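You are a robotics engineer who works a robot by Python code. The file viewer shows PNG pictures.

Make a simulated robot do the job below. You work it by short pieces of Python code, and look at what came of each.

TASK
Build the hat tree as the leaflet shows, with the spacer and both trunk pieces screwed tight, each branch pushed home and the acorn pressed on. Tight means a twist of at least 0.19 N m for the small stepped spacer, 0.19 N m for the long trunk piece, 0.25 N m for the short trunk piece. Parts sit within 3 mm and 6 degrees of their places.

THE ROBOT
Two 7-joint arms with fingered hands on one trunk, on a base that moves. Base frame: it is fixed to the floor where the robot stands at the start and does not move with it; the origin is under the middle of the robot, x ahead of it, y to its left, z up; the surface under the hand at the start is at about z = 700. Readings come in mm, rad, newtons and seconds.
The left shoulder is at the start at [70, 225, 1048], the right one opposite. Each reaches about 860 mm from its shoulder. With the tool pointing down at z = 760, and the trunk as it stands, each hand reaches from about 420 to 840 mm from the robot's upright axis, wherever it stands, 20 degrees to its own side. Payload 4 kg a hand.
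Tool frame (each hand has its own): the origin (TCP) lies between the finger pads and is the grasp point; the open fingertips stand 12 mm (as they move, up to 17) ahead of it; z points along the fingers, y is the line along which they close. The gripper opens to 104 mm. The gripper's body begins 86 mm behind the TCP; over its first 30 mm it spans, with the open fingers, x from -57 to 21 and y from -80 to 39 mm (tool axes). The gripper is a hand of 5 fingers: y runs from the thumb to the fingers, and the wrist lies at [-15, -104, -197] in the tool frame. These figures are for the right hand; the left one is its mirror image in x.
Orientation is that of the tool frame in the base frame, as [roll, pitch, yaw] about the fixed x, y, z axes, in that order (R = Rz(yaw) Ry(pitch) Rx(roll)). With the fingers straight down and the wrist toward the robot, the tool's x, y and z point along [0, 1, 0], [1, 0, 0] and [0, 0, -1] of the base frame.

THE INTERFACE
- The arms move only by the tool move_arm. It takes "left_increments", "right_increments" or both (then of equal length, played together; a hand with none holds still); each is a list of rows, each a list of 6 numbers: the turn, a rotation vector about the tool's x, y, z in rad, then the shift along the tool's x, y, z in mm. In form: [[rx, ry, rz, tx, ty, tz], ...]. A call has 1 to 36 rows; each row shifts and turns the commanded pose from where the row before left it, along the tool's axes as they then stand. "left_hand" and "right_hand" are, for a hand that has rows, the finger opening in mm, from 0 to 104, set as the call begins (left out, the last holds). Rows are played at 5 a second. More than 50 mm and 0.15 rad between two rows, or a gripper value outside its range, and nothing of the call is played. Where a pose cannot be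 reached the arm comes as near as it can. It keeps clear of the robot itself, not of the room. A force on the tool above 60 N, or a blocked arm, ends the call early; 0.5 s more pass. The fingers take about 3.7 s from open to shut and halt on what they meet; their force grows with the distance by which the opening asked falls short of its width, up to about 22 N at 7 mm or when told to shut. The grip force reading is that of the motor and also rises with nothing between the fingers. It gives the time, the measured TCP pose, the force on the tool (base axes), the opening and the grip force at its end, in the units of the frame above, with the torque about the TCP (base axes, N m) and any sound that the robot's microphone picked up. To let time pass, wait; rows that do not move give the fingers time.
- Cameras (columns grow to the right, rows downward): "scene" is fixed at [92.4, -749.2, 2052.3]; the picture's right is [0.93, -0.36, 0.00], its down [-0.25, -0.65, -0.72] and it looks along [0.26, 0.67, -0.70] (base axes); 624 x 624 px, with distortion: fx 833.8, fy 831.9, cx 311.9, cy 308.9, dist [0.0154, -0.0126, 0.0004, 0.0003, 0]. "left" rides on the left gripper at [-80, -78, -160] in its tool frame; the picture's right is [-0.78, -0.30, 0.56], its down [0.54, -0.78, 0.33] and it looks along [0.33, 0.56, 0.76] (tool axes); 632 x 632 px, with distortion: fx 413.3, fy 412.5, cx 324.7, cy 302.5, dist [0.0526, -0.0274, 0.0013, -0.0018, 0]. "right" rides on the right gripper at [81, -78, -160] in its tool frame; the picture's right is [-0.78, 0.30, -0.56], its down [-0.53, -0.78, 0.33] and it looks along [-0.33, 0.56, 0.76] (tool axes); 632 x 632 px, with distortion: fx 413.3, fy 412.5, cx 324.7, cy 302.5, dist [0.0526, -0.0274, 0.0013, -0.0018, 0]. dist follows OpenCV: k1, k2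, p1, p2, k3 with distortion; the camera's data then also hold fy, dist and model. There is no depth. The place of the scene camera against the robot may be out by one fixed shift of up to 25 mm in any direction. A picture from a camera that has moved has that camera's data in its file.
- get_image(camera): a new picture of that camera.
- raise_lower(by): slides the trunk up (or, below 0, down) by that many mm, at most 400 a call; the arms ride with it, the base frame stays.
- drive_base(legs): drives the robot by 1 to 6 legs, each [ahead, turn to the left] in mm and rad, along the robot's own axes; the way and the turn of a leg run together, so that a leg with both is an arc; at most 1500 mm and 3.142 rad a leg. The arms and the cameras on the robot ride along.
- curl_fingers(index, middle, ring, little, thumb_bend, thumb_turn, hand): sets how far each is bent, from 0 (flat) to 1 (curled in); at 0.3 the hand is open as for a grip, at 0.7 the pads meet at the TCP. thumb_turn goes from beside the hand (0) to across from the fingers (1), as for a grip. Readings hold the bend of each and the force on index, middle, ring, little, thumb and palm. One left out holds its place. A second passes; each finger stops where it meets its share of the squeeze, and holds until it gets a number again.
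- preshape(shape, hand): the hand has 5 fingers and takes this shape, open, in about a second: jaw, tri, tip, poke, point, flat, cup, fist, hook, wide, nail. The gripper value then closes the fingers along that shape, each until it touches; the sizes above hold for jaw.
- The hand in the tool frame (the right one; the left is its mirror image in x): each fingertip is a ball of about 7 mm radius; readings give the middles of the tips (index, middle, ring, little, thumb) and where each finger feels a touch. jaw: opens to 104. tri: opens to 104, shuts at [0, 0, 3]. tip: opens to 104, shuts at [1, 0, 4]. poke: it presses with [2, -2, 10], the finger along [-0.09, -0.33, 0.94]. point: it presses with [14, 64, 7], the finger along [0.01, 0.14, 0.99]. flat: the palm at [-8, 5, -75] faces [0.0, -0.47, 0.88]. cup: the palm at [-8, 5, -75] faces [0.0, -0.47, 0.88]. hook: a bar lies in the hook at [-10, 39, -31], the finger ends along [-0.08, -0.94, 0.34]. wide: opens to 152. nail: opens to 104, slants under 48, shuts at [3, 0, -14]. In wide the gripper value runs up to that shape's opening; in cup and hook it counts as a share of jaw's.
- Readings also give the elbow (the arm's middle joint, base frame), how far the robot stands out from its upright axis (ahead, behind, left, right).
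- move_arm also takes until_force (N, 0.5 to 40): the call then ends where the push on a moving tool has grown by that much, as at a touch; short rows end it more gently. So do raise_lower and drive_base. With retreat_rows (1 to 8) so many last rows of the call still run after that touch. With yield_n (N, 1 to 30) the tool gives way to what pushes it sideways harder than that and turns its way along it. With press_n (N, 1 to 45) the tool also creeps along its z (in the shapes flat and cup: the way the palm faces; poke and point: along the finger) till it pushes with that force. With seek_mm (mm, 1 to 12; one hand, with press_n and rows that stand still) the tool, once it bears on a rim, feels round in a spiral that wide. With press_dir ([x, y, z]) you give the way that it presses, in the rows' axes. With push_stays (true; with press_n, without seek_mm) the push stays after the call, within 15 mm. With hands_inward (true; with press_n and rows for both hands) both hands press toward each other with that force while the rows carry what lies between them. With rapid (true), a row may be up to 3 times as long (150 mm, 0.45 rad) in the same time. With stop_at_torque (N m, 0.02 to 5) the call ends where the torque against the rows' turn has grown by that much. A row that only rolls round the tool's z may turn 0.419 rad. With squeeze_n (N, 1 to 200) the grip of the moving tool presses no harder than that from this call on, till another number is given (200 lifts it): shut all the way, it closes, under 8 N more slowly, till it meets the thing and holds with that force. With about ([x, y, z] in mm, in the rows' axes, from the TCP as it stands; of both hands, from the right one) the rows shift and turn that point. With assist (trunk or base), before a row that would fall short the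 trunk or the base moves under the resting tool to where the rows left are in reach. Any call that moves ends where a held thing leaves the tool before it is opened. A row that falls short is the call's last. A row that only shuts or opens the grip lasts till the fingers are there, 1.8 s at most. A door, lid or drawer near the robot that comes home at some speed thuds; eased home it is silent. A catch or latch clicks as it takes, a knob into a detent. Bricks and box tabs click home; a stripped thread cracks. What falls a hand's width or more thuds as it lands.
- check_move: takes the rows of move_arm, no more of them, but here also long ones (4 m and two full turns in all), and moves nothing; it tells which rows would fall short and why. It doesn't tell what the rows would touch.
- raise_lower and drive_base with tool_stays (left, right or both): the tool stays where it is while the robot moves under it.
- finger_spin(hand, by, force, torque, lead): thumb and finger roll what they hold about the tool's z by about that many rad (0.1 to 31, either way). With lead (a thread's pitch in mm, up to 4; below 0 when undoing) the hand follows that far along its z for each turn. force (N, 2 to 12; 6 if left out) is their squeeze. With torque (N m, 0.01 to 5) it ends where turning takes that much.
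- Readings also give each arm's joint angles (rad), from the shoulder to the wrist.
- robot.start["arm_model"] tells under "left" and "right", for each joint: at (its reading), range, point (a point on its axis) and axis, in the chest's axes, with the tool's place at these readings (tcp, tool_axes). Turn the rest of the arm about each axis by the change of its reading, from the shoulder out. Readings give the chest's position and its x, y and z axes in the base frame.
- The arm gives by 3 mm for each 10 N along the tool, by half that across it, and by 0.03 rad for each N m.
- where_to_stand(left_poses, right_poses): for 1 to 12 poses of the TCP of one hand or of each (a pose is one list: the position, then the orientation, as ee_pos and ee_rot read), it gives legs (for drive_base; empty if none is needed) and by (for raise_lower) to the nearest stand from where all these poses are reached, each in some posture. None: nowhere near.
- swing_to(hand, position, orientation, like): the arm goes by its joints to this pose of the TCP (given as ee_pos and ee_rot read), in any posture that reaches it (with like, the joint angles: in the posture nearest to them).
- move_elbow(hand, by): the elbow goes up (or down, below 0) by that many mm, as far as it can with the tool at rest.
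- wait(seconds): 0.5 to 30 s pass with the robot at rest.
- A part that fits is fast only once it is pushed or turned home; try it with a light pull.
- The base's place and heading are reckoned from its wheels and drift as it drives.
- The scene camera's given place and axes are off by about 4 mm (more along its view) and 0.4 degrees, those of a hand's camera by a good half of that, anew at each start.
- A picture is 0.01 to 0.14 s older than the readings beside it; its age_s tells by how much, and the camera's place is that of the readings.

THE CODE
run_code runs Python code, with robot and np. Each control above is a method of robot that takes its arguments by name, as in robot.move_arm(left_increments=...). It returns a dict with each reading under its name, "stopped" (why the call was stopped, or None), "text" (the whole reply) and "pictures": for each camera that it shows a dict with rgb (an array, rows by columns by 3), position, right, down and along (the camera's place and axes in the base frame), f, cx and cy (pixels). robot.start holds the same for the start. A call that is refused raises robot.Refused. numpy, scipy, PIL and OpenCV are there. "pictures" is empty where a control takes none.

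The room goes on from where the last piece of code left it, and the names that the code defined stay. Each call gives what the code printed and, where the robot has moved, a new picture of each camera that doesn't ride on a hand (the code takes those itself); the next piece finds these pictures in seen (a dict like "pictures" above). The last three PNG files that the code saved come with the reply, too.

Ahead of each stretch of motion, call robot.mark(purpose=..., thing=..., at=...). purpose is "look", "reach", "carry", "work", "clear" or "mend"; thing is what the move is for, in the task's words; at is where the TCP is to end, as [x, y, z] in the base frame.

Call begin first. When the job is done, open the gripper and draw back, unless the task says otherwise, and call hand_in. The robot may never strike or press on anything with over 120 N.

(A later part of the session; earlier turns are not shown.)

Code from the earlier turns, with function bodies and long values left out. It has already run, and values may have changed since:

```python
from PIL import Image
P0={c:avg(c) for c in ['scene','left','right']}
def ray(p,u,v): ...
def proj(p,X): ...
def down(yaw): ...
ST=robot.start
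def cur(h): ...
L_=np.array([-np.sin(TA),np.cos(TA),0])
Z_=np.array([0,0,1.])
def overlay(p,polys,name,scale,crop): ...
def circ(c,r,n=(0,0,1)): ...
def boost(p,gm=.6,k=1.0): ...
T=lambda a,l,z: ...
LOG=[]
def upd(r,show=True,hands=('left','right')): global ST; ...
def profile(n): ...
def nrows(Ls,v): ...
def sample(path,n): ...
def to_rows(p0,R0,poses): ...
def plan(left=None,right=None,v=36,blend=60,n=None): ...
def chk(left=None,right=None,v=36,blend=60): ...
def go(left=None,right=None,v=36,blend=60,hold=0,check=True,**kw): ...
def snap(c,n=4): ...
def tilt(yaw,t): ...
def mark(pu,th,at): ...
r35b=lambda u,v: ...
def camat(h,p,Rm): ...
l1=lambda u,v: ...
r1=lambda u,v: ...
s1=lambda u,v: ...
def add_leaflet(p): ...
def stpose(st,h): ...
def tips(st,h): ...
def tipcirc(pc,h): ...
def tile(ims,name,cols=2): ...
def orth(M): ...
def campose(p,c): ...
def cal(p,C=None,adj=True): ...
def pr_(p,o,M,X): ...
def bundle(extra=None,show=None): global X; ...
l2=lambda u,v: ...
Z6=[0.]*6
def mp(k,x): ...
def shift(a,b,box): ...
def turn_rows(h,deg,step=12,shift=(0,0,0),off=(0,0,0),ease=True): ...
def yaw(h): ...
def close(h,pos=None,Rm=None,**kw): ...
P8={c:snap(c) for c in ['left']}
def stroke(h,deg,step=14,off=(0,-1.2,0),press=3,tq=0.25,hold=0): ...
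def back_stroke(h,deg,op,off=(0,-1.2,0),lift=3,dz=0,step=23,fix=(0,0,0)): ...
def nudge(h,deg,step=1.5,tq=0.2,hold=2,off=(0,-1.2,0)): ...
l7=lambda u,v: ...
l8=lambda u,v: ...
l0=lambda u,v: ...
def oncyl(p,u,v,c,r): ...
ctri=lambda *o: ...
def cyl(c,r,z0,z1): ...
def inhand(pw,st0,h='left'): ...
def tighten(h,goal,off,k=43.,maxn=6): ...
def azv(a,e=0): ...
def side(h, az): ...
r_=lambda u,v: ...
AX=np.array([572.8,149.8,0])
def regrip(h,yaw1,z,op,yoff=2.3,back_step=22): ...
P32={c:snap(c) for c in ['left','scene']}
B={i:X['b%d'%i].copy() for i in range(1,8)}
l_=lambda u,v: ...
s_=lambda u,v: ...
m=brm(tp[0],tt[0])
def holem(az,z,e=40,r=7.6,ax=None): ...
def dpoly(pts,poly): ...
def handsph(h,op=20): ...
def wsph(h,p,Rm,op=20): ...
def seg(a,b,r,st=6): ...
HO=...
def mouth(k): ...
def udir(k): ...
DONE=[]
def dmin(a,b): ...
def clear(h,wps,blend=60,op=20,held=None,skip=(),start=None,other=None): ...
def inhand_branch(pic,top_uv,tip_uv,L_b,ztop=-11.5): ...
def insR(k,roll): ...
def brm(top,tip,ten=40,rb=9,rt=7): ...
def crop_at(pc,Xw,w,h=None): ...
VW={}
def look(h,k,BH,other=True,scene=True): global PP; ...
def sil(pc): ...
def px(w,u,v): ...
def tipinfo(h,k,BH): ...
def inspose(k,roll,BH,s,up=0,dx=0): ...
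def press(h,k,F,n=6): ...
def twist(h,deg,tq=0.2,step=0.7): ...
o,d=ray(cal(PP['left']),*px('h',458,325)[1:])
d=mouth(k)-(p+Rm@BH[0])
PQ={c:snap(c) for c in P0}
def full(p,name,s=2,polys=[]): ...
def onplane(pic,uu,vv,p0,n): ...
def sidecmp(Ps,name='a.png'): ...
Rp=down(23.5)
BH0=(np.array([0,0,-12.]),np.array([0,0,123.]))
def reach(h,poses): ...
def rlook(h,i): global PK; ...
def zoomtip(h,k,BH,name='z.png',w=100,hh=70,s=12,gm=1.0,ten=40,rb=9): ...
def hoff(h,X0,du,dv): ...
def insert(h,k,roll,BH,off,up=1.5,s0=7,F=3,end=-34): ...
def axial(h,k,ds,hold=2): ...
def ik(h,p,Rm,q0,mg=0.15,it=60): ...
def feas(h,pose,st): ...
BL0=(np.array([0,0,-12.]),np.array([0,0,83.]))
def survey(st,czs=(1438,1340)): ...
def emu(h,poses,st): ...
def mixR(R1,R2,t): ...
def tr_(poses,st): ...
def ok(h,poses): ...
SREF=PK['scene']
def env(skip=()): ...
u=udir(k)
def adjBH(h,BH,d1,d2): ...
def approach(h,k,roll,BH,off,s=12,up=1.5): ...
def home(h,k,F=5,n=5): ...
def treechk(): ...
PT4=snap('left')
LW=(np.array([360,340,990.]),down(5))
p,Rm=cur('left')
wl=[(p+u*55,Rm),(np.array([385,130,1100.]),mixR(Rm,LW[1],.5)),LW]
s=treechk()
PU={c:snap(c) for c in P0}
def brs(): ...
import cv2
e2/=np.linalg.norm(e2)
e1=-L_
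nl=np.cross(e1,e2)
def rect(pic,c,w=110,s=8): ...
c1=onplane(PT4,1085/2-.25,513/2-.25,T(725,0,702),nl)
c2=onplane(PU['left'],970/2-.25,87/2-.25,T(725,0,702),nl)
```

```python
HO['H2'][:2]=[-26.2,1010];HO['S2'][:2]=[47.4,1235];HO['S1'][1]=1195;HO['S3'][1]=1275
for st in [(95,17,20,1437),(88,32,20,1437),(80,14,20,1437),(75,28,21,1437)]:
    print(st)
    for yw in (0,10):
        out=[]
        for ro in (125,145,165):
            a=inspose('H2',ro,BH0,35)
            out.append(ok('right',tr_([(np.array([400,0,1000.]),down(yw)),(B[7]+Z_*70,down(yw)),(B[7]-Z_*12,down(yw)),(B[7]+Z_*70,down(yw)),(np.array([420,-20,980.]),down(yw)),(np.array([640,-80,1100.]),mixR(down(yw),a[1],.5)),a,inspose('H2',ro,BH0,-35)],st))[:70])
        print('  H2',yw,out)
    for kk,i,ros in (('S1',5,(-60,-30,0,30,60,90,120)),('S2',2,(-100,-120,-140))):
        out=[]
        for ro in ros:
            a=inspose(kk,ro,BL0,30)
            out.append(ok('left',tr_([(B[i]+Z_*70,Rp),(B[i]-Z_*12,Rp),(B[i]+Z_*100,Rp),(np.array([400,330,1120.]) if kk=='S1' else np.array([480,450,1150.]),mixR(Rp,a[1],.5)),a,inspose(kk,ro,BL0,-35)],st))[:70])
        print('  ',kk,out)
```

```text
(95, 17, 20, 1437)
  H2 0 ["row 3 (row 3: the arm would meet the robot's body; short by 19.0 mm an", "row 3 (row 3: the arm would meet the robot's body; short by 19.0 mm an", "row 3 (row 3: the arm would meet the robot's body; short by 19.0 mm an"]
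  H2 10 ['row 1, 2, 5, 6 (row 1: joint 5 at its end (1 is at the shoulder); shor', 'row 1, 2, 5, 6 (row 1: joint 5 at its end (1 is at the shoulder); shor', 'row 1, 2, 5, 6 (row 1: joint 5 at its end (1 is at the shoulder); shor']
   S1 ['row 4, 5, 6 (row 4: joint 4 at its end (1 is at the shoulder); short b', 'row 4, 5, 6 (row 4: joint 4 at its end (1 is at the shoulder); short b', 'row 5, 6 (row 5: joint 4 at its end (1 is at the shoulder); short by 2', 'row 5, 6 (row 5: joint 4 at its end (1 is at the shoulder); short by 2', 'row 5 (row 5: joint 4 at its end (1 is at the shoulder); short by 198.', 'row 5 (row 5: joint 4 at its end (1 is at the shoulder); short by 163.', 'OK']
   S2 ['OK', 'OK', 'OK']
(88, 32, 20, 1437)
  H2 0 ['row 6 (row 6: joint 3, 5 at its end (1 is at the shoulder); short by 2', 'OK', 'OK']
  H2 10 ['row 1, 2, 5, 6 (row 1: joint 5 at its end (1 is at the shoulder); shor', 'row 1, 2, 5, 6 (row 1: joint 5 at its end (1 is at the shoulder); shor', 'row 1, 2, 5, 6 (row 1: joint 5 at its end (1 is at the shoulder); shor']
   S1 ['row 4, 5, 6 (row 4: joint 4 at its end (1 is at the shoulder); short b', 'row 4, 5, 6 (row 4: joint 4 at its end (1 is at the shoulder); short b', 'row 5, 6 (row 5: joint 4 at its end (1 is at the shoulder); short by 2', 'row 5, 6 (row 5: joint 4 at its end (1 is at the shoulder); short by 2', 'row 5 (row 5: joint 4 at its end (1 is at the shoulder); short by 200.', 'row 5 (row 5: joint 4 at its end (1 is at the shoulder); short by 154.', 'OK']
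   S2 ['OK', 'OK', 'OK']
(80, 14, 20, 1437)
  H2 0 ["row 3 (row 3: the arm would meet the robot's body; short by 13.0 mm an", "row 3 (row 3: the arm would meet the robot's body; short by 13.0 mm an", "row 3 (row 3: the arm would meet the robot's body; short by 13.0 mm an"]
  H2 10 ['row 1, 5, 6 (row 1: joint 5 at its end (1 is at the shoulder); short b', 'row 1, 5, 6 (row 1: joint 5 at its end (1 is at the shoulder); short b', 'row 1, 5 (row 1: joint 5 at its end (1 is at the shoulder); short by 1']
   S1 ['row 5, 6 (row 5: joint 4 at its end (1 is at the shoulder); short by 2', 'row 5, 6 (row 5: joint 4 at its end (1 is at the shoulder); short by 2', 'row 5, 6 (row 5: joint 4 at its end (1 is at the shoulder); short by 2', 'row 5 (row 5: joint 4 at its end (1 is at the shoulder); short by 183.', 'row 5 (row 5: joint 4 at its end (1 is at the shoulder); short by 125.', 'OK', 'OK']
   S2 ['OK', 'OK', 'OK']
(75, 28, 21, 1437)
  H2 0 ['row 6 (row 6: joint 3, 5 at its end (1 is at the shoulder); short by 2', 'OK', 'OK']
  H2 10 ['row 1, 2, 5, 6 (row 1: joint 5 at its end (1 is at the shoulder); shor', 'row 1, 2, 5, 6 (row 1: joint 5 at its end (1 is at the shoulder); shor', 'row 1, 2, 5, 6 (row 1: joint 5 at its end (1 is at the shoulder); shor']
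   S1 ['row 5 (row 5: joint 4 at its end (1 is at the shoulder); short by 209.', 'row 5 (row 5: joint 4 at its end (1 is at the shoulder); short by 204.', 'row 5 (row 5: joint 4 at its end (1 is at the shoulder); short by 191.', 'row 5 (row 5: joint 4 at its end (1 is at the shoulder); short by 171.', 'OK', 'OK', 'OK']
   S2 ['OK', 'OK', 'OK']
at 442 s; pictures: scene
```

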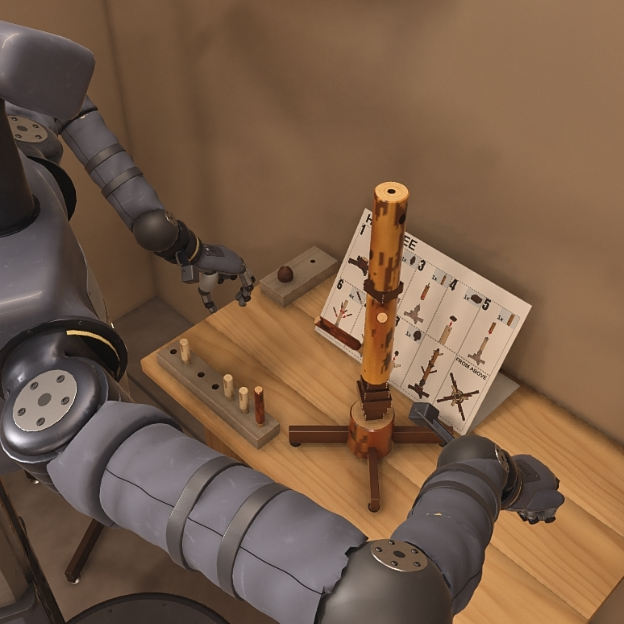

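```python
for st in [(76,30,21.5,1437),(78,38,21,1437),(76,33,23,1437)]:
    print(st)
    for yw in (-30,-15,0,95,110):
        out=[]
        for ro in (100,120,140):
            a=inspose('S3',ro,BL0,30)
            out.append(ok('right',tr_([(np.array([400,0,1000.]),down(yw)),(B[6]+Z_*70,down(yw)),(B[6]-Z_*12,down(yw)),(B[6]+Z_*70,down(yw)),(np.array([420,-20,980.]),down(yw)),(np.array([600,-100,1150.]),mixR(down(yw),a[1],.6)),a,inspose('S3',ro,BL0,-35)],st))[:80])
        print('  S3',yw,out)
    yw=-5;out=[]
    for ro in (125,145,165):
        a=inspose('H2',ro,BH0,40)
        out.append(ok('right',tr_([(np.array([400,0,1000.]),down(yw)),(B[7]+Z_*70,down(yw)),(B[7]-Z_*12,down(yw)),(B[7]+Z_*70,down(yw)),(np.array([420,-20,980.]),down(yw)),(np.array([640,-80,1100.]),mixR(down(yw),a[1],.5)),a,inspose('H2',ro,BH0,-35)],st))[:70])
    print('  H2',out);out=[]
    for ro in (-100,-120,-140):
        a=inspose('S2',ro,BL0,40);out.append(ok('left',tr_([(B[2]+Z_*70,Rp),(B[2]-Z_*12,Rp),(B[2]+Z_*100,Rp),(np.array([480,450,1150.]),mixR(Rp,a[1],.5)),a,inspose('S2',ro,BL0,-35)],st))[:70])
    print('  S2',out)
```

```text
(76, 30, 21.5, 1437)
  S3 -30 ["row 2, 3, 4, 5 (row 2: the arm would meet the robot's body; short by 54.0 mm and", "row 2, 3, 4, 5 (row 2: the arm would meet the robot's body; short by 54.0 mm and", "row 2, 3, 4, 5 (row 2: the arm would meet the robot's body; short by 54.0 mm and"]
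  S3 -15 ["row 2, 3, 4, 6 (row 2: the arm would meet the robot's body; short by 34.0 mm and", "row 2, 3, 4 (row 2: the arm would meet the robot's body; short by 34.0 mm and 0.", "row 2, 3, 4 (row 2: the arm would meet the robot's body; short by 34.0 mm and 0."]
  S3 0 ["row 2, 3, 4, 6, 7 (row 2: the arm would meet the robot's body; short by 10.0 mm ", "row 2, 3, 4, 6 (row 2: the arm would meet the robot's body; short by 10.0 mm and", "row 2, 3, 4 (row 2: the arm would meet the robot's body; short by 10.0 mm and 0."]
  S3 95 ['row 6, 7 (row 6: joint 3, 7 at its end (1 is at the shoulder); short by 206.0 mm', 'row 6, 7 (row 6: joint 3, 7 at its end (1 is at the shoulder); short by 196.0 mm', 'row 6 (row 6: joint 3, 7 at its end (1 is at the shoulder); short by 166.0 mm an']
  S3 110 ['row 5, 6, 7, 8 (row 5: joint 3, 7 at its end (1 is at the shoulder); short by 21', 'row 5, 6, 7 (row 5: joint 3, 7 at its end (1 is at the shoulder); short by 21.0 ', 'row 5, 6, 7 (row 5: joint 3, 7 at its end (1 is at the shoulder); short by 21.0 ']
  H2 ['OK', 'OK', 'OK']
  S2 ['OK', 'OK', 'OK']
(78, 38, 21, 1437)
  S3 -30 ["row 2, 3, 4, 5 (row 2: the arm would meet the robot's body; short by 51.0 mm and", "row 2, 3, 4, 5 (row 2: the arm would meet the robot's body; short by 51.0 mm and", "row 2, 3, 4, 5 (row 2: the arm would meet the robot's body; short by 51.0 mm and"]
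  S3 -15 ["row 2, 3, 4, 6 (row 2: the arm would meet the robot's body; short by 30.0 mm and", "row 2, 3, 4 (row 2: the arm would meet the robot's body; short by 30.0 mm and 0.", "row 2, 3, 4 (row 2: the arm would meet the robot's body; short by 30.0 mm and 0."]
  S3 0 ["row 2, 3, 4, 6, 7 (row 2: the arm would meet the robot's body; short by 6.0 mm a", "row 2, 3, 4, 6 (row 2: the arm would meet the robot's body; short by 6.0 mm and ", "row 2, 3, 4, 6 (row 2: the arm would meet the robot's body; short by 6.0 mm and "]
  S3 95 ['row 6, 7 (row 6: joint 3, 7 at its end (1 is at the shoulder); short by 211.0 mm', 'row 6, 7 (row 6: joint 3, 7 at its end (1 is at the shoulder); short by 203.0 mm', 'row 6 (row 6: joint 3, 7 at its end (1 is at the shoulder); short by 183.0 mm an']
  S3 110 ['row 5, 6, 7, 8 (row 5: joint 3, 7 at its end (1 is at the shoulder); short by 26', 'row 5, 6, 7 (row 5: joint 3, 7 at its end (1 is at the shoulder); short by 26.0 ', 'row 5, 6, 7 (row 5: joint 3, 7 at its end (1 is at the shoulder); short by 26.0 ']
  H2 ['OK', 'OK', 'OK']
  S2 ['OK', 'OK', 'OK']
(76, 33, 23, 1437)
  S3 -30 ["row 2, 3, 4 (row 2: the arm would meet the robot's body; short by 44.0 mm and 0.", "row 2, 3, 4 (row 2: the arm would meet the robot's body; short by 44.0 mm and 0.", "row 2, 3, 4 (row 2: the arm would meet the robot's body; short by 44.0 mm and 0."]
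  S3 -15 ["row 2, 3, 4, 6 (row 2: the arm would meet the robot's body; short by 24.0 mm and", "row 2, 3, 4 (row 2: the arm would meet the robot's body; short by 24.0 mm and 0.", "row 2, 3, 4 (row 2: the arm would meet the robot's body; short by 24.0 mm and 0."]
  S3 0 ["row 3, 4, 6, 7 (row 3: the arm would meet the robot's body; short by 83.0 mm and", "row 3, 4, 6 (row 3: the arm would meet the robot's body; short by 83.0 mm and 0.", "row 3, 4, 6 (row 3: the arm would meet the robot's body; short by 83.0 mm and 0."]
  S3 95 ['row 6, 7 (row 6: joint 3, 7 at its end (1 is at the shoulder); short by 209.0 mm', 'row 6, 7 (row 6: joint 3, 7 at its end (1 is at the shoulder); short by 198.0 mm', 'row 6 (row 6: joint 3, 7 at its end (1 is at the shoulder); short by 175.0 mm an']
  S3 110 ['row 5, 6, 7, 8 (row 5: joint 3, 7 at its end (1 is at the shoulder); short by 21', 'row 5, 6, 7 (row 5: joint 3, 7 at its end (1 is at the shoulder); short by 21.0 ', 'row 5, 6, 7 (row 5: joint 3, 7 at its end (1 is at the shoulder); short by 21.0 ']
  H2 ['OK', 'OK', 'OK']
  S2 ['OK', 'OK', 'OK']
at 442 s; pictures: scene
```

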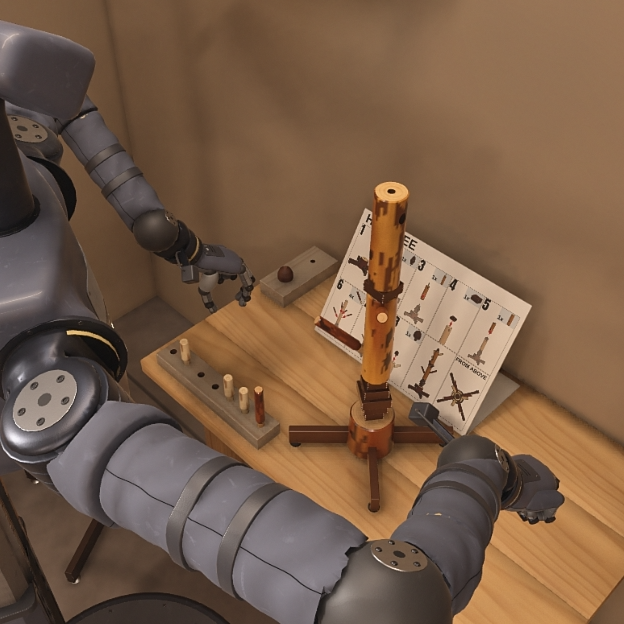

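```python
for st in [(78,32,22,1437),(78,32,22,1390)]:
    print(st)
    for yw in (5,12,20,30):
        out=[]
        for ro in (120,140,160):
            a=inspose('S3',ro,BL0,30)
            out.append(ok('right',tr_([(np.array([400,0,1000.]),down(-10)),(B[6]+Z_*60,down(yw)),(B[6]-Z_*12,down(yw)),(B[6]+Z_*60,down(yw)),(np.array([420,-20,980.]),down(-10)),(np.array([600,-100,1150.]),mixR(down(-10),a[1],.6)),a,inspose('S3',ro,BL0,-35)],st))[:80])
        print('  S3',yw,out)
    for yw in (95,110):
        out=[]
        for ro in (-60,-30,0,30):
            a=inspose('S3',ro,BL0,30)
            out.append(ok('right',tr_([(np.array([400,0,1000.]),down(yw)),(B[6]+Z_*60,down(yw)),(B[6]-Z_*12,down(yw)),(B[6]+Z_*60,down(yw)),(np.array([420,-20,980.]),mixR(down(yw),a[1],.5)),(np.array([600,-100,1150.]),a[1]),a,inspose('S3',ro,BL0,-35)],st))[:80])
        print('  S3',yw,out)
```

```text
(78, 32, 22, 1437)
  S3 5 ["row 3, 4 (row 3: the arm would meet the robot's body; short by 74.0 mm and 0.0 r", "row 3, 4 (row 3: the arm would meet the robot's body; short by 74.0 mm and 0.0 r", "row 3, 4 (row 3: the arm would meet the robot's body; short by 74.0 mm and 0.0 r"]
  S3 12 ["row 3, 4 (row 3: the arm would meet the robot's body; short by 53.0 mm and 0.0 r", "row 3, 4 (row 3: the arm would meet the robot's body; short by 53.0 mm and 0.0 r", "row 3, 4 (row 3: the arm would meet the robot's body; short by 53.0 mm and 0.0 r"]
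  S3 20 ["row 3 (row 3: the arm would meet the robot's body; short by 30.0 mm and 0.0 rad;", "row 3 (row 3: the arm would meet the robot's body; short by 30.0 mm and 0.0 rad;", "row 3 (row 3: the arm would meet the robot's body; short by 30.0 mm and 0.0 rad;"]
  S3 30 ["row 3 (row 3: the arm would meet the robot's body; short by 13.0 mm and 0.0 rad;", "row 3 (row 3: the arm would meet the robot's body; short by 13.0 mm and 0.0 rad;", "row 3 (row 3: the arm would meet the robot's body; short by 13.0 mm and 0.0 rad;"]
  S3 95 ['row 5, 6, 7, 8 (row 5: joint 5, 7 at its end (1 is at the shoulder); short by 34', 'row 6, 7, 8 (row 6: joint 3, 5 at its end (1 is at the shoulder); short by 229.0', 'OK', 'OK']
  S3 110 ['row 5, 6, 7, 8 (row 5: joint 3, 5, 7 at its end (1 is at the shoulder); short by', 'row 5, 6, 7, 8 (row 5: joint 3, 5 at its end (1 is at the shoulder); short by 9.', 'row 6 (row 6: joint 3, 5 at its end (1 is at the shoulder); short by 174.0 mm an', 'OK']
(78, 32, 22, 1390)
  S3 5 ["row 3, 6 (row 3: the arm would meet the robot's body; short by 30.0 mm and 0.0 r", "row 3 (row 3: the arm would meet the robot's body; short by 30.0 mm and 0.0 rad;", "row 3 (row 3: the arm would meet the robot's body; short by 30.0 mm and 0.0 rad;"]
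  S3 12 ["row 3, 6 (row 3: the arm would meet the robot's body; short by 6.0 mm and 0.0 ra", "row 3 (row 3: the arm would meet the robot's body; short by 6.0 mm and 0.0 rad; ", "row 3 (row 3: the arm would meet the robot's body; short by 6.0 mm and 0.0 rad; "]
  S3 20 ['row 6 (row 6: joint 4 at its end (1 is at the shoulder); short by 205.0 mm and 0', 'OK', 'OK']
  S3 30 ['row 6 (row 6: joint 4 at its end (1 is at the shoulder); short by 205.0 mm and 0', 'OK', 'OK']
  S3 95 ['row 5, 6, 7, 8 (row 5: joint 3, 5 at its end (1 is at the shoulder); short by 40', 'row 5, 6, 7, 8 (row 5: joint 3, 5 at its end (1 is at the shoulder); short by 14', 'row 6, 7, 8 (row 6: joint 3, 5 at its end (1 is at the shoulder); short by 240.0', 'row 6, 7, 8 (row 6: joint 3, 5 at its end (1 is at the shoulder); short by 194.0']
  S3 110 ['row 1, 5, 6, 7, 8 (row 1: joint 3, 7 at its end (1 is at the shoulder); short by', 'row 1, 5, 6, 7, 8 (row 1: joint 3, 7 at its end (1 is at the shoulder); short by', 'row 1, 5, 6, 7, 8 (row 1: joint 3, 7 at its end (1 is at the shoulder); short by', 'row 1, 6, 7, 8 (row 1: joint 3, 7 at its end (1 is at the shoulder); short by 55']
at 442 s; pictures: scene
```

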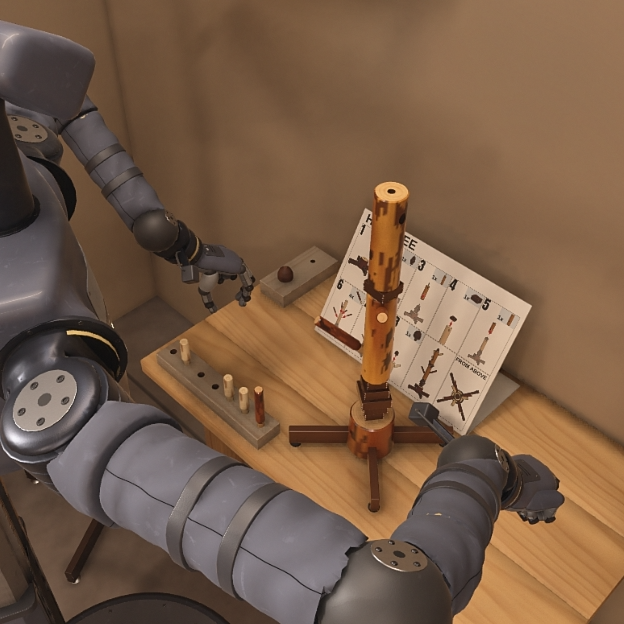

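```python
pics=[]
for nme,v in list(globals().items()):
    if isinstance(v,dict):
        if 'rgb' in v and 'cam' in v: pics.append((nme,v))
        else:
            for c,w in v.items():
                if isinstance(w,dict) and 'rgb' in w and 'cam' in w: pics.append((nme+'.'+str(c),w))
print(len(pics))
CT=np.array([79,870,0.]);good=[]
for nme,p_ in pics:
    if p_['cam']=='scene': continue
    pc=cal(p_);zs=[]
    for z in (600,900,1200,1400,1600):
        X_=CT+Z_*z
        if (X_-pc['position'])@pc['along']>0.6*np.linalg.norm(X_-pc['position']):
            uv=proj(pc,X_)
            if 0<uv[0]<632 and 0<uv[1]<632: zs.append(z)
    if zs: good.append((nme,zs))
print(good)
m=[np.array([CT,CT+Z_*1700])]+[circ(CT+Z_*z,200) for z in (1200,1400)]
tile([overlay(boost(cal(p_),.7,1.2),m,None,3,(0,0,260,400)) for p_ in (P0['scene'],SREF)],'a.png',2)
```

```text
156
Traceback (most recent call last):
  File "code131", line 12, in <module>
    pc=cal(p_);zs=[]
  File "code19", line 11, in cal
    q=dict(p);o,M=campose(p,(C or CAL)[p['cam']]+(p.get('adj',0) if adj else 0));q['position']=o;q['right'],q['down'],q['along']=M;return q
                  ~~~~~~~^^^^^^^^^^^^^^^^^^^^^^^^^^^^^^^^^^^^^^^^^^^^^^^^^^^^^^^
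  File "code19", line 7, in campose
    if '_pose' not in p: p['_pose']=stpose(p['st'],p['cam'])
                                           ~^^^^^^
KeyError: 'st'
at 442 s; pictures: none, as the robot has not moved
```

```python
good=[]
for nme,p_ in pics:
    if p_['cam']=='scene' or 'st' not in p_: continue
    pc=cal(p_);zs=[]
    for z in (600,900,1200,1400,1600):
        X_=CT+Z_*z
        if (X_-pc['position'])@pc['along']>0.6*np.linalg.norm(X_-pc['position']):
            uv=proj(pc,X_)
            if 0<uv[0]<632 and 0<uv[1]<632: zs.append(z)
    if zs: good.append((nme,zs))
print(good)
m=[np.array([CT,CT+Z_*1700])]+[circ(CT+Z_*z,200) for z in (1200,1400)]
tile([overlay(boost(cal(p_),.7,1.2),m,None,2,(0,0,360,624)) for p_ in (P0['scene'],SREF)],'a.png',2)
```

```text
[('P4.left', [600]), ('L4', [600]), ('P5.left', [600]), ('P8.left', [600, 900]), ('L8', [600, 900]), ('P11.left', [600]), ('P12.left', [600]), ('P13.left', [600, 900]), ('P17.left', [600, 900]), ('P32.left', [600, 900, 1200]), ('P37.left', [600]), ('P38.left', [600]), ('P39.left', [600])]
at 442 s; pictures: a.png
```

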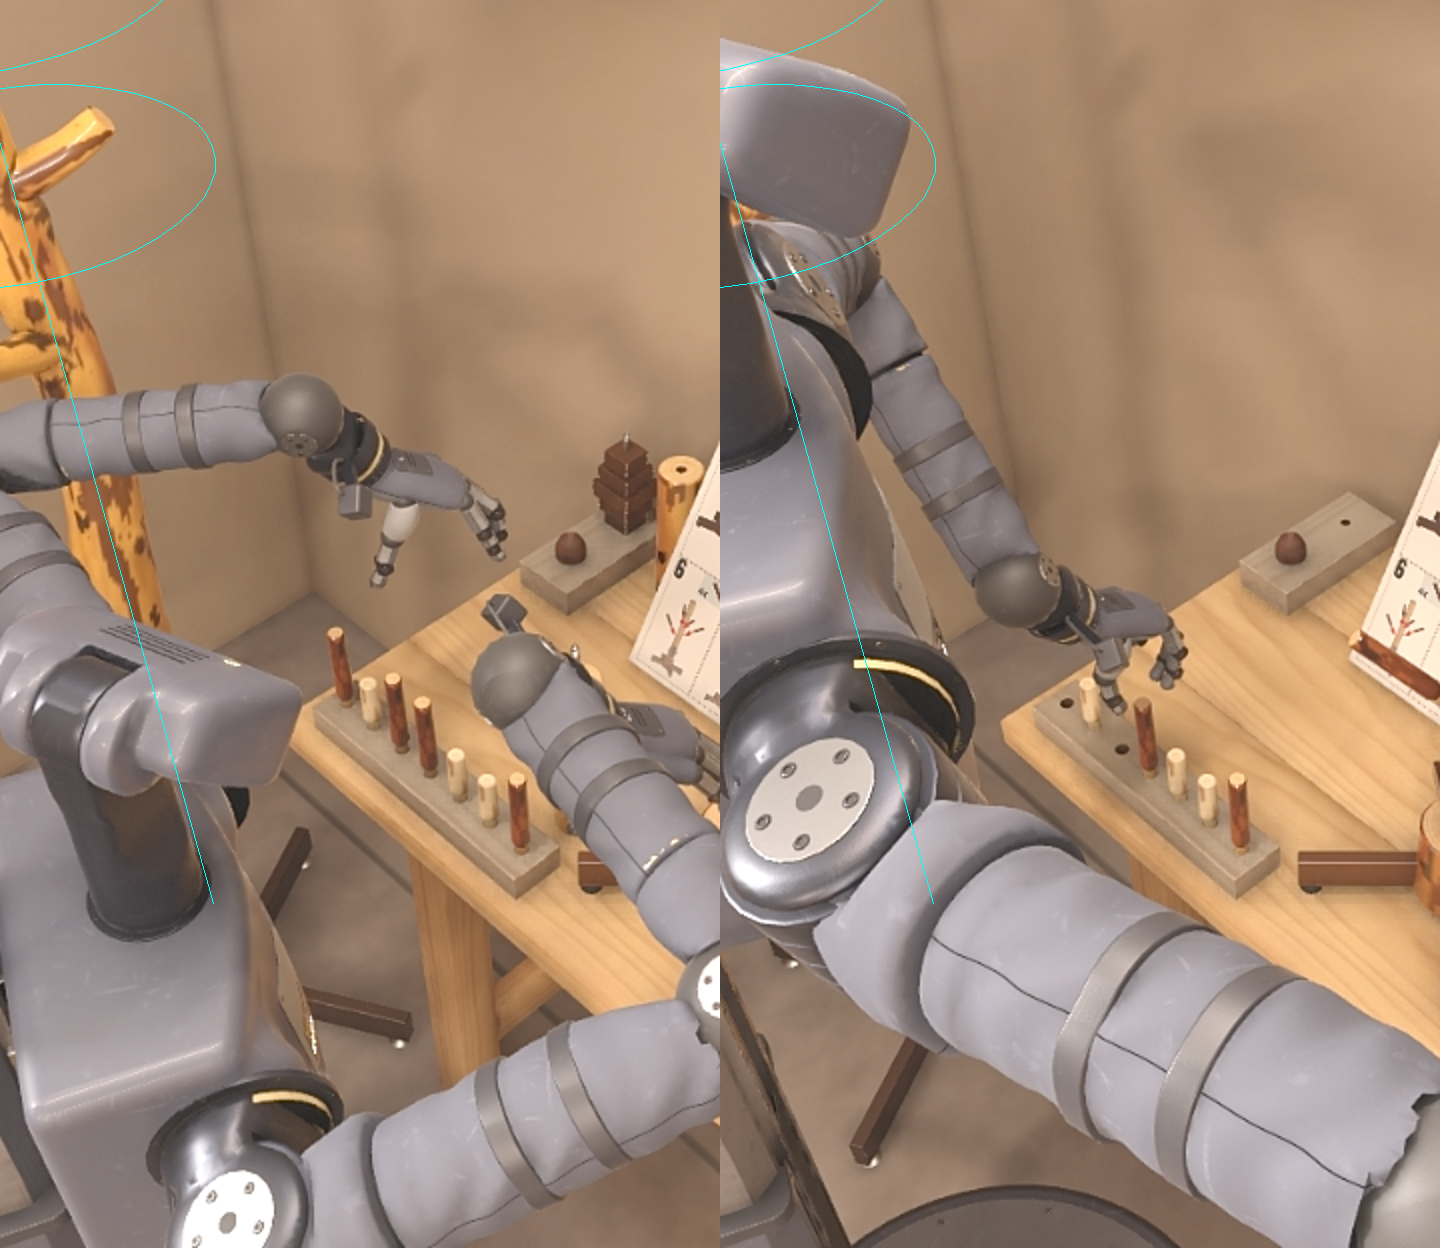

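```python
F_=[onplane(SREF,u_,v_,Z_*5,Z_) for u_,v_ in ((76,581),(200,521.5),(152,433))];print(F_,(F_[0]+F_[2])/2)
CT=(F_[0]+F_[2])/2*[1,1,0]
m=[np.array([CT+Z_*z for z in range(300,1400,50)])]+[circ(CT+Z_*z,150) for z in (1000,1200)]
tile([full(P32['left'],None,1.4,m),full(P8['left'],None,1.4,m[:1])],'a.png',2)
overlay(boost(cal(P0['scene']),.7,1.2),m+[circ(CT+Z_*1400,150)],'b.png',3,(0,0,260,400))
```

```text
[array([-78.657, 483.549,   5.   ]), array([271.664, 535.644,   5.   ]), array([221.042, 884.049,   5.   ])] [ 71.193 683.799   5.   ]
at 442 s; pictures: a.png, b.png
```

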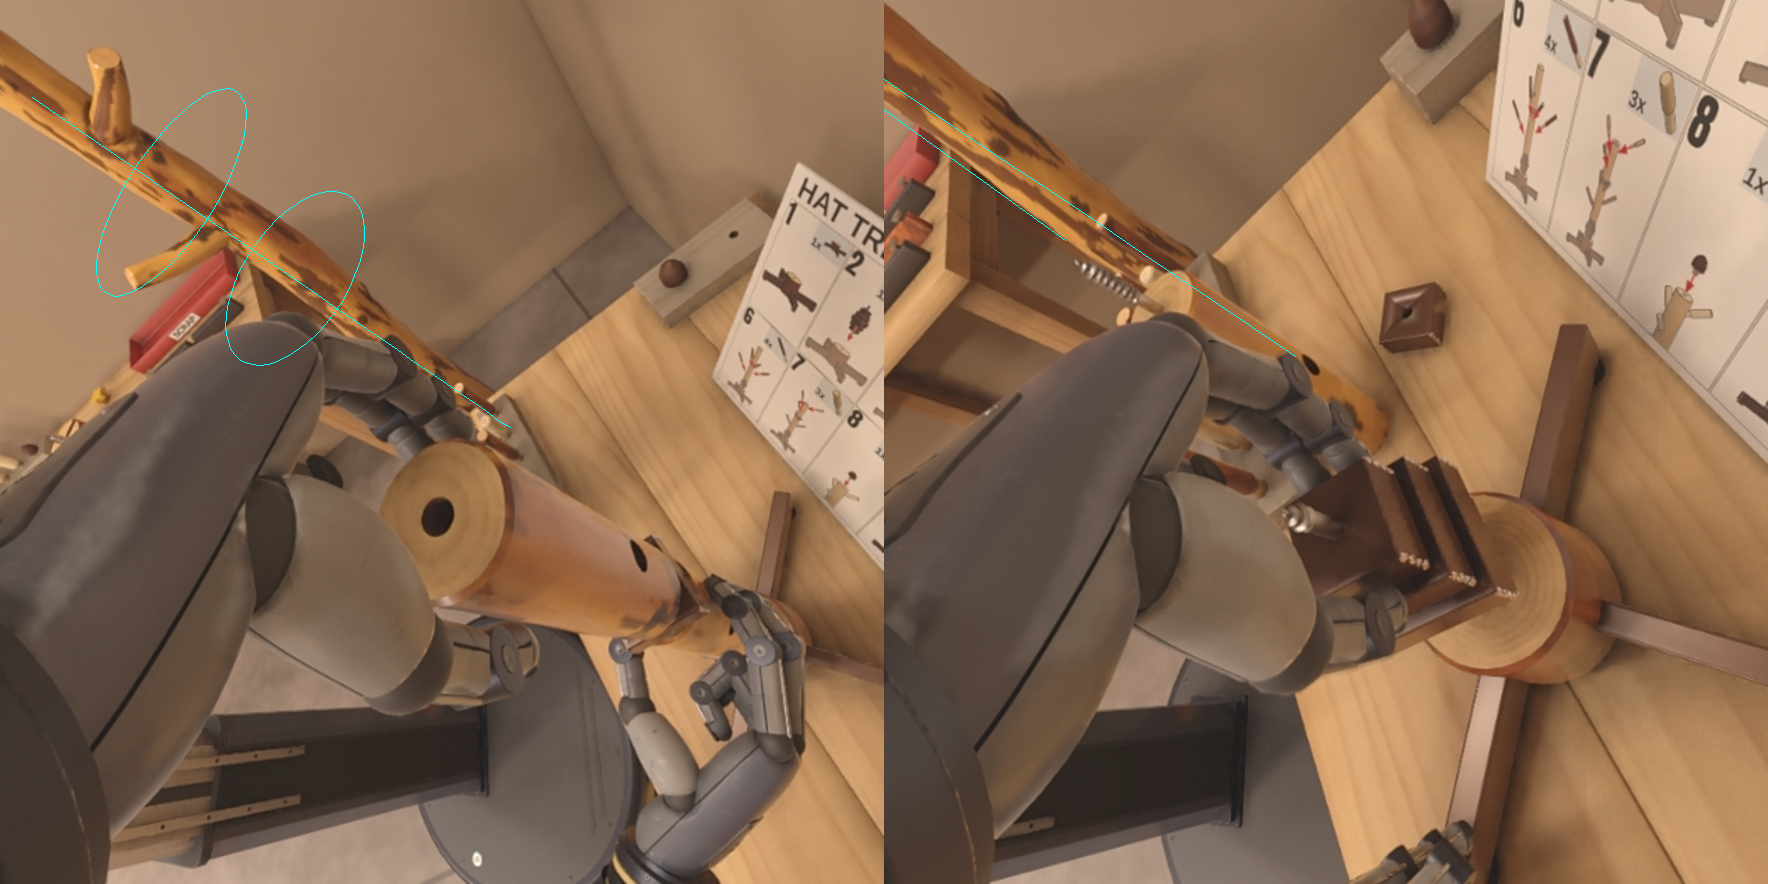

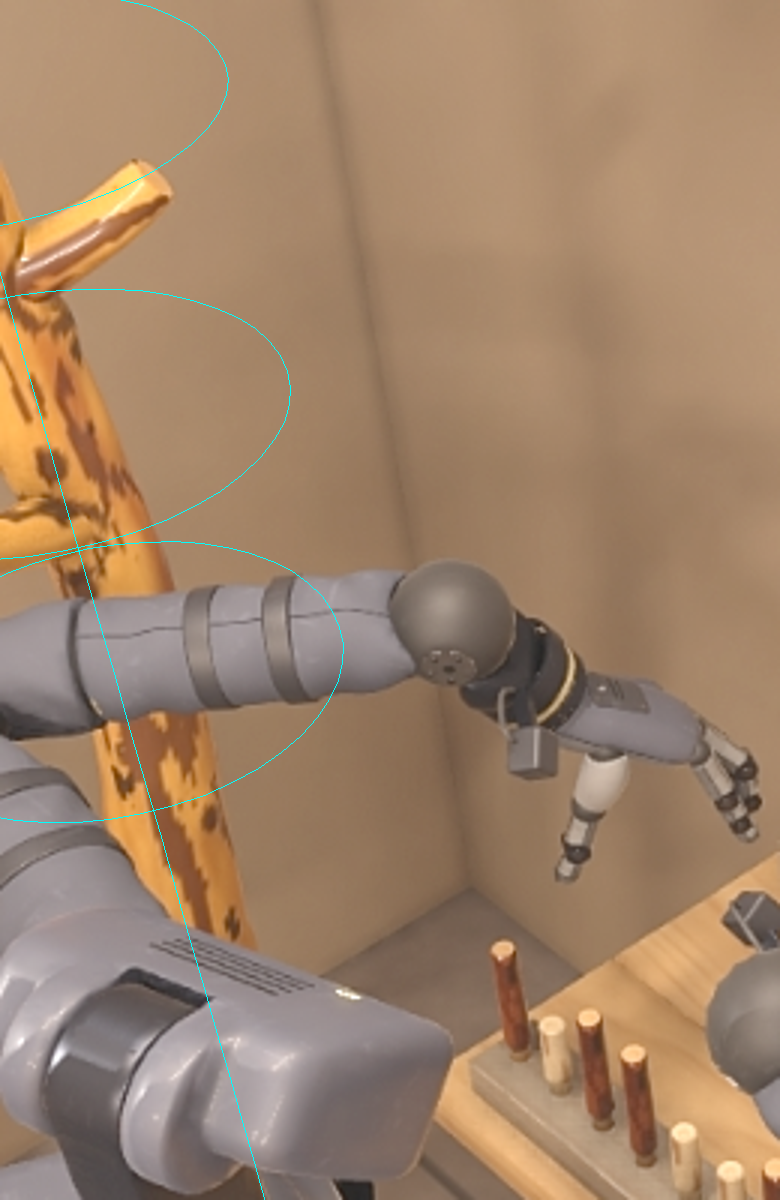

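```python
print('peg A tip',ctri((P0['scene'],50,59),(P32['left'],75,41)))
print('peg A base',ctri((P0['scene'],8,90),(P32['left'],81,100)))
print('peg B base',ctri((P0['scene'],28,175),(P32['left'],158,169)))
print('feet moved?',shift(P0['scene'],s,(180,500,210,528))[0],shift(P0['scene'],s,(140,410,160,440))[0])
CT=np.array([82,690,0.]);good=[]
for nme,p_ in pics:
    if p_['cam']=='scene' or 'st' not in p_: continue
    pc=cal(p_);zs=[]
    for z in (1100,1300,1450,1600):
        X_=CT+Z_*z
        if (X_-pc['position'])@pc['along']>0.66*np.linalg.norm(X_-pc['position']):
            uv=proj(pc,X_)
            if -20<uv[0]<652 and -20<uv[1]<652: zs.append(z)
    if zs: good.append((nme,zs))
print(good)
o,d=ray(cal(P32['left']),95,198.6)
for t in (700,750,800,850,900,950,1000): q=o+d*t;print(t,q,np.linalg.norm((q-CT)[:2]),proj(cal(P0['scene']),q))
E_=np.array([l['left_elbow'] for l in LOG if 'left_elbow' in l]);dd=np.linalg.norm(E_[:,:2]-CT[:2],axis=1);i=np.argsort(dd)
print(np.unique(np.round(E_[dd<230]/20)*20,axis=0))
```

```text
peg A tip (array([ 167.4,  697.2, 1329.6]), [1.7, 1.7])
peg A base (array([  83.8,  694.7, 1279.8]), [8.0, 8.0])
peg B base (array([  78.8,  664.9, 1125.3]), [2.7, 2.7])
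Traceback (most recent call last):
  File "code134", line 4, in <module>
    print('feet moved?',shift(P0['scene'],s,(180,500,210,528))[0],shift(P0['scene'],s,(140,410,160,440))[0])
                        ~~~~~^^^^^^^^^^^^^^^^^^^^^^^^^^^^^^^^^
  File "code25", line 5, in shift
    cc,w=cv2.findTransformECC(A,B,np.eye(2,3,dtype='f4'),cv2.MOTION_TRANSLATION,(3,100,1e-6),None,3);return w[:,2],round(cc,3)
         ~~~~~~~~~~~~~~~~~~~~^^^^^^^^^^^^^^^^^^^^^^^^^^^^^^^^^^^^^^^^^^^^^^^^^^^^^^^^^^^^^^^^^^^^^^^
cv2.error: OpenCV(4.12.0) /io/opencv/modules/video/src/ecc.cpp:589: error: (-7:Iterations do not converge) The algorithm stopped before its convergence. The correlation is going to be minimized. Images may be uncorrelated or non-overlapped in function 'findTransformECC'
at 442 s; pictures: none, as the robot has not moved
```

```python
print('feet moved?',shift(P0['scene'],PQ['scene'],(192,512,210,528))[0],shift(PQ['scene'],s,(64,565,90,590))[0])
CT=np.array([82,690,0.]);good=[]
for nme,p_ in pics:
    if p_['cam']=='scene' or 'st' not in p_: continue
    pc=cal(p_);zs=[]
    for z in (1100,1300,1450,1600):
        X_=CT+Z_*z
        if (X_-pc['position'])@pc['along']>0.66*np.linalg.norm(X_-pc['position']):
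            uv=proj(pc,X_)
            if -20<uv[0]<652 and -20<uv[1]<652: zs.append(z)
    if zs: good.append((nme,zs))
print(good)
o,d=ray(cal(P32['left']),95,198.6)
for t in (750,800,850,900,950,1000,1050): q=o+d*t;print(t,q,np.linalg.norm((q-CT)[:2]),proj(cal(P0['scene']),q))
E_=np.array([l['left_elbow'] for l in LOG if 'left_elbow' in l]);dd=np.linalg.norm(E_[:,:2]-CT[:2],axis=1);i=np.argsort(dd)
print(np.unique(np.round(E_[dd<230]/20)*20,axis=0))
seen_=set()
for l in LOG:
    if 'left_elbow' in l and l['time']>290:
        key=tuple(np.round(np.array(l['left_ee_pos'])/40))
        if key not in seen_: seen_.add(key);print(l['time'],l['left_ee_pos'],l['left_elbow'],l['left_joint angles'])
```

```text
feet moved? [-0.048 -0.039] [-0.037 -0.072]
[('P17.left', [1100]), ('P32.left', [1100, 1300])]
750 [  97.407  519.775 1222.55 ] 170.92080722730893 [ 38.316 172.932]
800 [  59.052  547.571 1206.541] 144.26631275252208 [ 15.132 176.63 ]
850 [  20.697  575.366 1190.532] 129.99629313913536 [ -7.44  180.231]
900 [ -17.659  603.162 1174.523] 132.1844319402155 [-29.425 183.736]
950 [ -56.014  630.957 1158.514] 150.1127324630818 [-50.843 187.151]
1000 [ -94.369  658.753 1142.505] 179.1154974602757 [-71.717 190.48 ]
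1050 [-132.724  686.548 1126.496] 214.75174270791194 [-92.066 193.725]
[[ -40.  540. 1120.]
 [ 120.  540. 1360.]
 [ 140.  500. 1280.]
 [ 140.  520. 1300.]
 [ 140.  540. 1340.]
 [ 140.  540. 1400.]
 [ 160.  520. 1300.]
 [ 160.  540. 1360.]
 [ 200.  500. 1300.]
 [ 200.  500. 1320.]
 [ 220.  520. 1160.]]
291.8 [569.4, 149.9, 1296.1] [388.9, 295.6, 1479.0] [1.705, 0.278, -1.679, 0.77, 2.224, -2.032, -2.176]
318.1 [306.8, 419.9, 880.6] [152.4, 532.2, 1350.1] [0.843, 1.253, -2.154, 1.847, -0.346, -0.876, 2.377]
319.5 [308.1, 416.1, 826.8] [166.0, 511.6, 1303.4] [0.686, 1.114, -2.063, 1.651, -0.389, -0.857, 2.471]
326.6 [442.6, 203.7, 1069.0] [194.6, 505.8, 1314.1] [0.838, 1.07, -2.021, 2.047, -1.203, -1.262, 2.459]
327.8 [455.5, 201.5, 1053.1] [203.0, 497.1, 1305.7] [0.829, 1.023, -2.005, 1.977, -1.194, -1.253, 2.471]
330.1 [465.9, 195.5, 1043.6] [210.5, 488.6, 1295.8] [0.819, 0.981, -1.988, 1.915, -1.185, -1.243, 2.491]
392.1 [271.6, 501.5, 861.5] [121.8, 541.8, 1355.2] [0.672, 1.333, -2.07, 1.653, -0.613, -0.698, 2.623]
393.4 [270.7, 498.0, 828.3] [132.5, 532.3, 1330.3] [0.611, 1.236, -2.056, 1.538, -0.628, -0.703, 2.684]
401.2 [629.9, 279.4, 1149.2] [286.6, 456.2, 1339.9] [1.107, 0.833, -1.183, 0.955, 2.155, -1.072, -0.073]
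406.1 [612.4, 236.6, 1112.1] [273.3, 456.6, 1322.9] [1.023, 0.838, -1.215, 1.086, 2.171, -0.927, -0.045]
419.4 [325.2, 371.4, 858.9] [130.3, 515.9, 1298.1] [0.433, 1.152, -1.635, 1.812, -0.278, -0.932, 2.15]
429.1 [505.7, 22.5, 1187.9] [399.6, 244.1, 1458.5] [1.662, 0.113, -1.951, 1.911, 0.73, -1.676, 0.949]
430.4 [512.2, 39.0, 1179.3] [401.1, 259.7, 1452.5] [1.651, 0.152, -1.984, 1.927, 0.684, -1.651, 0.949]
433.8 [530.2, 65.9, 1152.1] [400.2, 281.5, 1438.6] [1.613, 0.223, -2.044, 1.909, 0.593, -1.576, 0.948]
441.8 [358.1, 343.9, 987.5] [136.3, 547.4, 1393.2] [1.127, 1.389, -2.114, 2.176, -0.063, -0.824, 1.785]
at 442 s; pictures: none, as the robot has not moved
```

```python
for cz in (1380,1330,1280):
    s0=(0,0,0,cz)
    for i in (7,6):
        print(cz,i,[(yw,ok('right',tr_([(np.array([400,0,1000.]),down(y0)),(B[i]+Z_*60,down(yw)),(B[i]-Z_*12,down(yw)),(B[i]+Z_*60,down(yw))],s0))[:48]) for y0,yw in ((-15,0),(-15,20),(-15,40),(0,60),(80,80),(95,95),(110,110))])
    for sx in [(135,10,8.6),(150,0,0),(125,12,11)]:
        out=[]
        for ro in (105,125,145,165):
            a=inspose('H2',ro,BH0,40)
            out.append(ok('right',tr_([(np.array([680,-80,1100.]),mixR(down(10),a[1],.5)),a,inspose('H2',ro,BH0,-35)],(*sx,cz)))[:70])
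        print('   H2',sx,out)
```

```text
1380 7 [(0, 'row 2, 3, 4 (row 2: the arm would meet the robot'), (20, 'row 2, 3, 4 (row 2: the arm would meet the robot'), (40, "row 3 (row 3: the arm would meet the robot's bod"), (60, 'OK'), (80, 'OK'), (95, 'row 1, 2, 3, 4 (row 1: joint 3, 7 at its end (1 '), (110, 'row 1, 2, 3, 4 (row 1: joint 3, 7 at its end (1 ')]
1380 6 [(0, 'row 2, 3, 4 (row 2: the arm would meet the robot'), (20, 'row 2, 3, 4 (row 2: the arm would meet the robot'), (40, 'row 2, 3, 4 (row 2: the arm would meet the robot'), (60, 'row 2, 3, 4 (row 2: the arm would meet the robot'), (80, 'row 2, 3, 4 (row 2: the arm would meet the robot'), (95, 'row 1, 2, 3, 4 (row 1: joint 3, 7 at its end (1 '), (110, 'row 1, 2, 3, 4 (row 1: joint 3, 7 at its end (1 ')]
   H2 (135, 10, 8.6) ['row 2, 3 (row 2: joint 7 at its end (1 is at the shoulder); short by 3', 'OK', 'OK', 'OK']
   H2 (150, 0, 0) ['row 2, 3 (row 2: joint 7 at its end (1 is at the shoulder); short by 4', 'OK', 'OK', 'OK']
   H2 (125, 12, 11) ['row 2, 3 (row 2: joint 7 at its end (1 is at the shoulder); short by 3', 'OK', 'OK', 'OK']
1330 7 [(0, 'row 2, 3, 4 (row 2: the arm would meet the robot'), (20, 'row 2, 3, 4 (row 2: the arm would meet the robot'), (40, 'OK'), (60, 'OK'), (80, 'OK'), (95, 'row 1, 2, 3, 4 (row 1: joint 3, 7 at its end (1 '), (110, 'row 1, 2, 3, 4 (row 1: joint 3, 7 at its end (1 ')]
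1330 6 [(0, 'row 2, 3, 4 (row 2: the arm would meet the robot'), (20, 'row 2, 3, 4 (row 2: the arm would meet the robot'), (40, 'row 2, 3, 4 (row 2: the arm would meet the robot'), (60, 'row 2, 3, 4 (row 2: the arm would meet the robot'), (80, "row 3, 4 (row 3: the arm would meet the robot's "), (95, 'row 1, 2, 3, 4 (row 1: joint 3, 7 at its end (1 '), (110, 'row 1, 2, 3, 4 (row 1: joint 3, 7 at its end (1 ')]
   H2 (135, 10, 8.6) ['OK', 'OK', 'OK', 'OK']
   H2 (150, 0, 0) ['row 2, 3 (row 2: joint 7 at its end (1 is at the shoulder); short by 1', 'OK', 'OK', 'OK']
   H2 (125, 12, 11) ['row 2 (row 2: joint 7 at its end (1 is at the shoulder); short by 4.0 ', 'OK', 'OK', 'OK']
1280 7 [(0, 'row 2, 3, 4 (row 2: the arm would meet the robot'), (20, "row 3 (row 3: the arm would meet the robot's bod"), (40, 'OK'), (60, 'OK'), (80, 'OK'), (95, 'row 1, 2, 3, 4 (row 1: joint 7 at its end (1 is '), (110, 'row 1, 2, 3, 4 (row 1: joint 3, 7 at its end (1 ')]
1280 6 [(0, 'row 2, 3, 4 (row 2: the arm would meet the robot'), (20, 'row 2, 3, 4 (row 2: the arm would meet the robot'), (40, 'row 2, 3, 4 (row 2: the arm would meet the robot'), (60, "row 3 (row 3: the arm would meet the robot's bod"), (80, 'OK'), (95, 'row 1, 2, 3, 4 (row 1: joint 7 at its end (1 is '), (110, 'row 1, 2, 3, 4 (row 1: joint 3, 7 at its end (1 ')]
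   H2 (135, 10, 8.6) ['OK', 'OK', 'OK', 'OK']
   H2 (150, 0, 0) ['OK', 'OK', 'OK', 'OK']
   H2 (125, 12, 11) ['OK', 'OK', 'OK', 'OK']
at 442 s; pictures: scene
```

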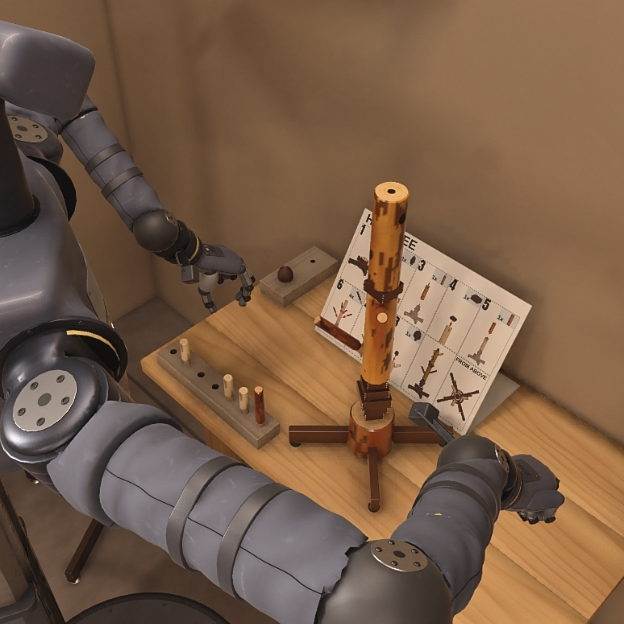

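```python
Rq=down(62)
mark('reach','dark branch',B[7]-Z_*12)
upd(robot.raise_lower(by=-70));print(ST['chest position'],ST['left_elbow'])
wl=[(np.array([310,430,890.]),down(20)),(B[2]+Z_*22,Rp)]
wr=[(np.array([400,10,950.]),down(5)),(B[7]+[0,-15,75],Rq),(B[7]+Z_*22,Rq)]
clear('left',wl,50,op=38);clear('right',wr,50,op=50,other=wl[-1])
chk(left=wl,right=wr,blend=50)
```

```text
t 443.3 stopped: None {}
  left [356.4 341.8 919. ] z [-0.    -0.002 -1.   ] yaw 5.5 F [-0.5, 0.2, 0.3] T [0.01, 0.0, 0.02] op 38.1 ff [0.0, 0.1, 0.0, 0.0, 0.0, 0.0]
  right [ 538.8 -289.8 1049.1] z [ 0.004  0.002 -1.   ] yaw 11.7 F [0.4, 0.0, 1.1] T [0.01, 0.01, -0.02] op 71.7 ff [0.0, 0.1, 0.1, 0.0, 0.0, 0.0]
[-0.2, 0.2, 1364.8] [138.2, 547.4, 1324.4]
clearance {'b2': 18}
clearance {'H1': 41, 'b6': 51, 'b7': 22}
23 rows: every row is in reach
at 443 s; pictures: scene
```

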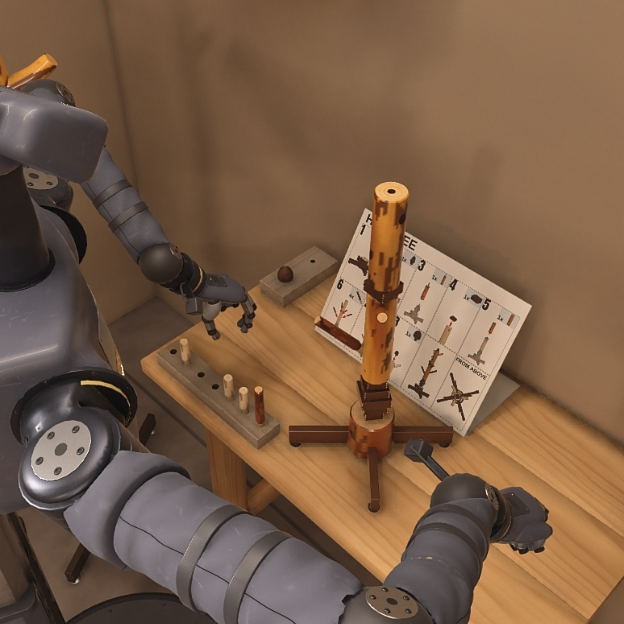

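```python
wr=[(np.array([385,10,935.]),down(5)),(B[7]+[-8,-15,65],Rq),(B[7]+Z_*22,Rq)]
clear('right',wr,50,op=50,other=wl[-1])
go(left=wl,right=wr,blend=50,v=34,right_hand=36,left_hand=42)
rlook('left',2);PKl=PK;VWl=VW['h'];Image.open('h.png').save('hl.png')
rlook('right',7);print(ST['left_elbow'],ST['right_elbow'],ST['right_joint angles'])
```

```text
clearance {'H1': 54, 'b6': 51, 'b7': 22}
24 rows: every row is in reach
t 448.6 stopped: None {"left joints allow a turn about the tool's z of": [0.698, -2.618], "right joints allow a turn about the tool's z of": [0.524, -0.349]}
  left [288.8 457.7 821.2] z [-0.006 -0.006 -1.   ] yaw 23.0 F [0.3, 0.6, -0.1] T [0.01, -0.01, 0.0] op 41.2 ff [0.0, 0.1, 0.0, 0.1, 0.0, 0.0]
  right [376.8 243.4 860.7] z [-0.002 -0.002 -1.   ] yaw 62.3 F [0.5, 0.6, -0.1] T [0.0, 0.03, 0.0] op 37.0 ff [0.0, 0.1, 0.1, 0.1, 0.0, 0.0]
branch top in tool [ 0.002 -0.677 21.48 ]
branch top in tool [-0.995  3.562 20.952]
[129.0, 545.7, 1303.5] [326.7, -144.2, 1173.4] [0.949, -0.188, -1.878, 1.199, -2.569, 0.693, -2.37]
at 449 s; pictures: scene, hl.png, h.png
```

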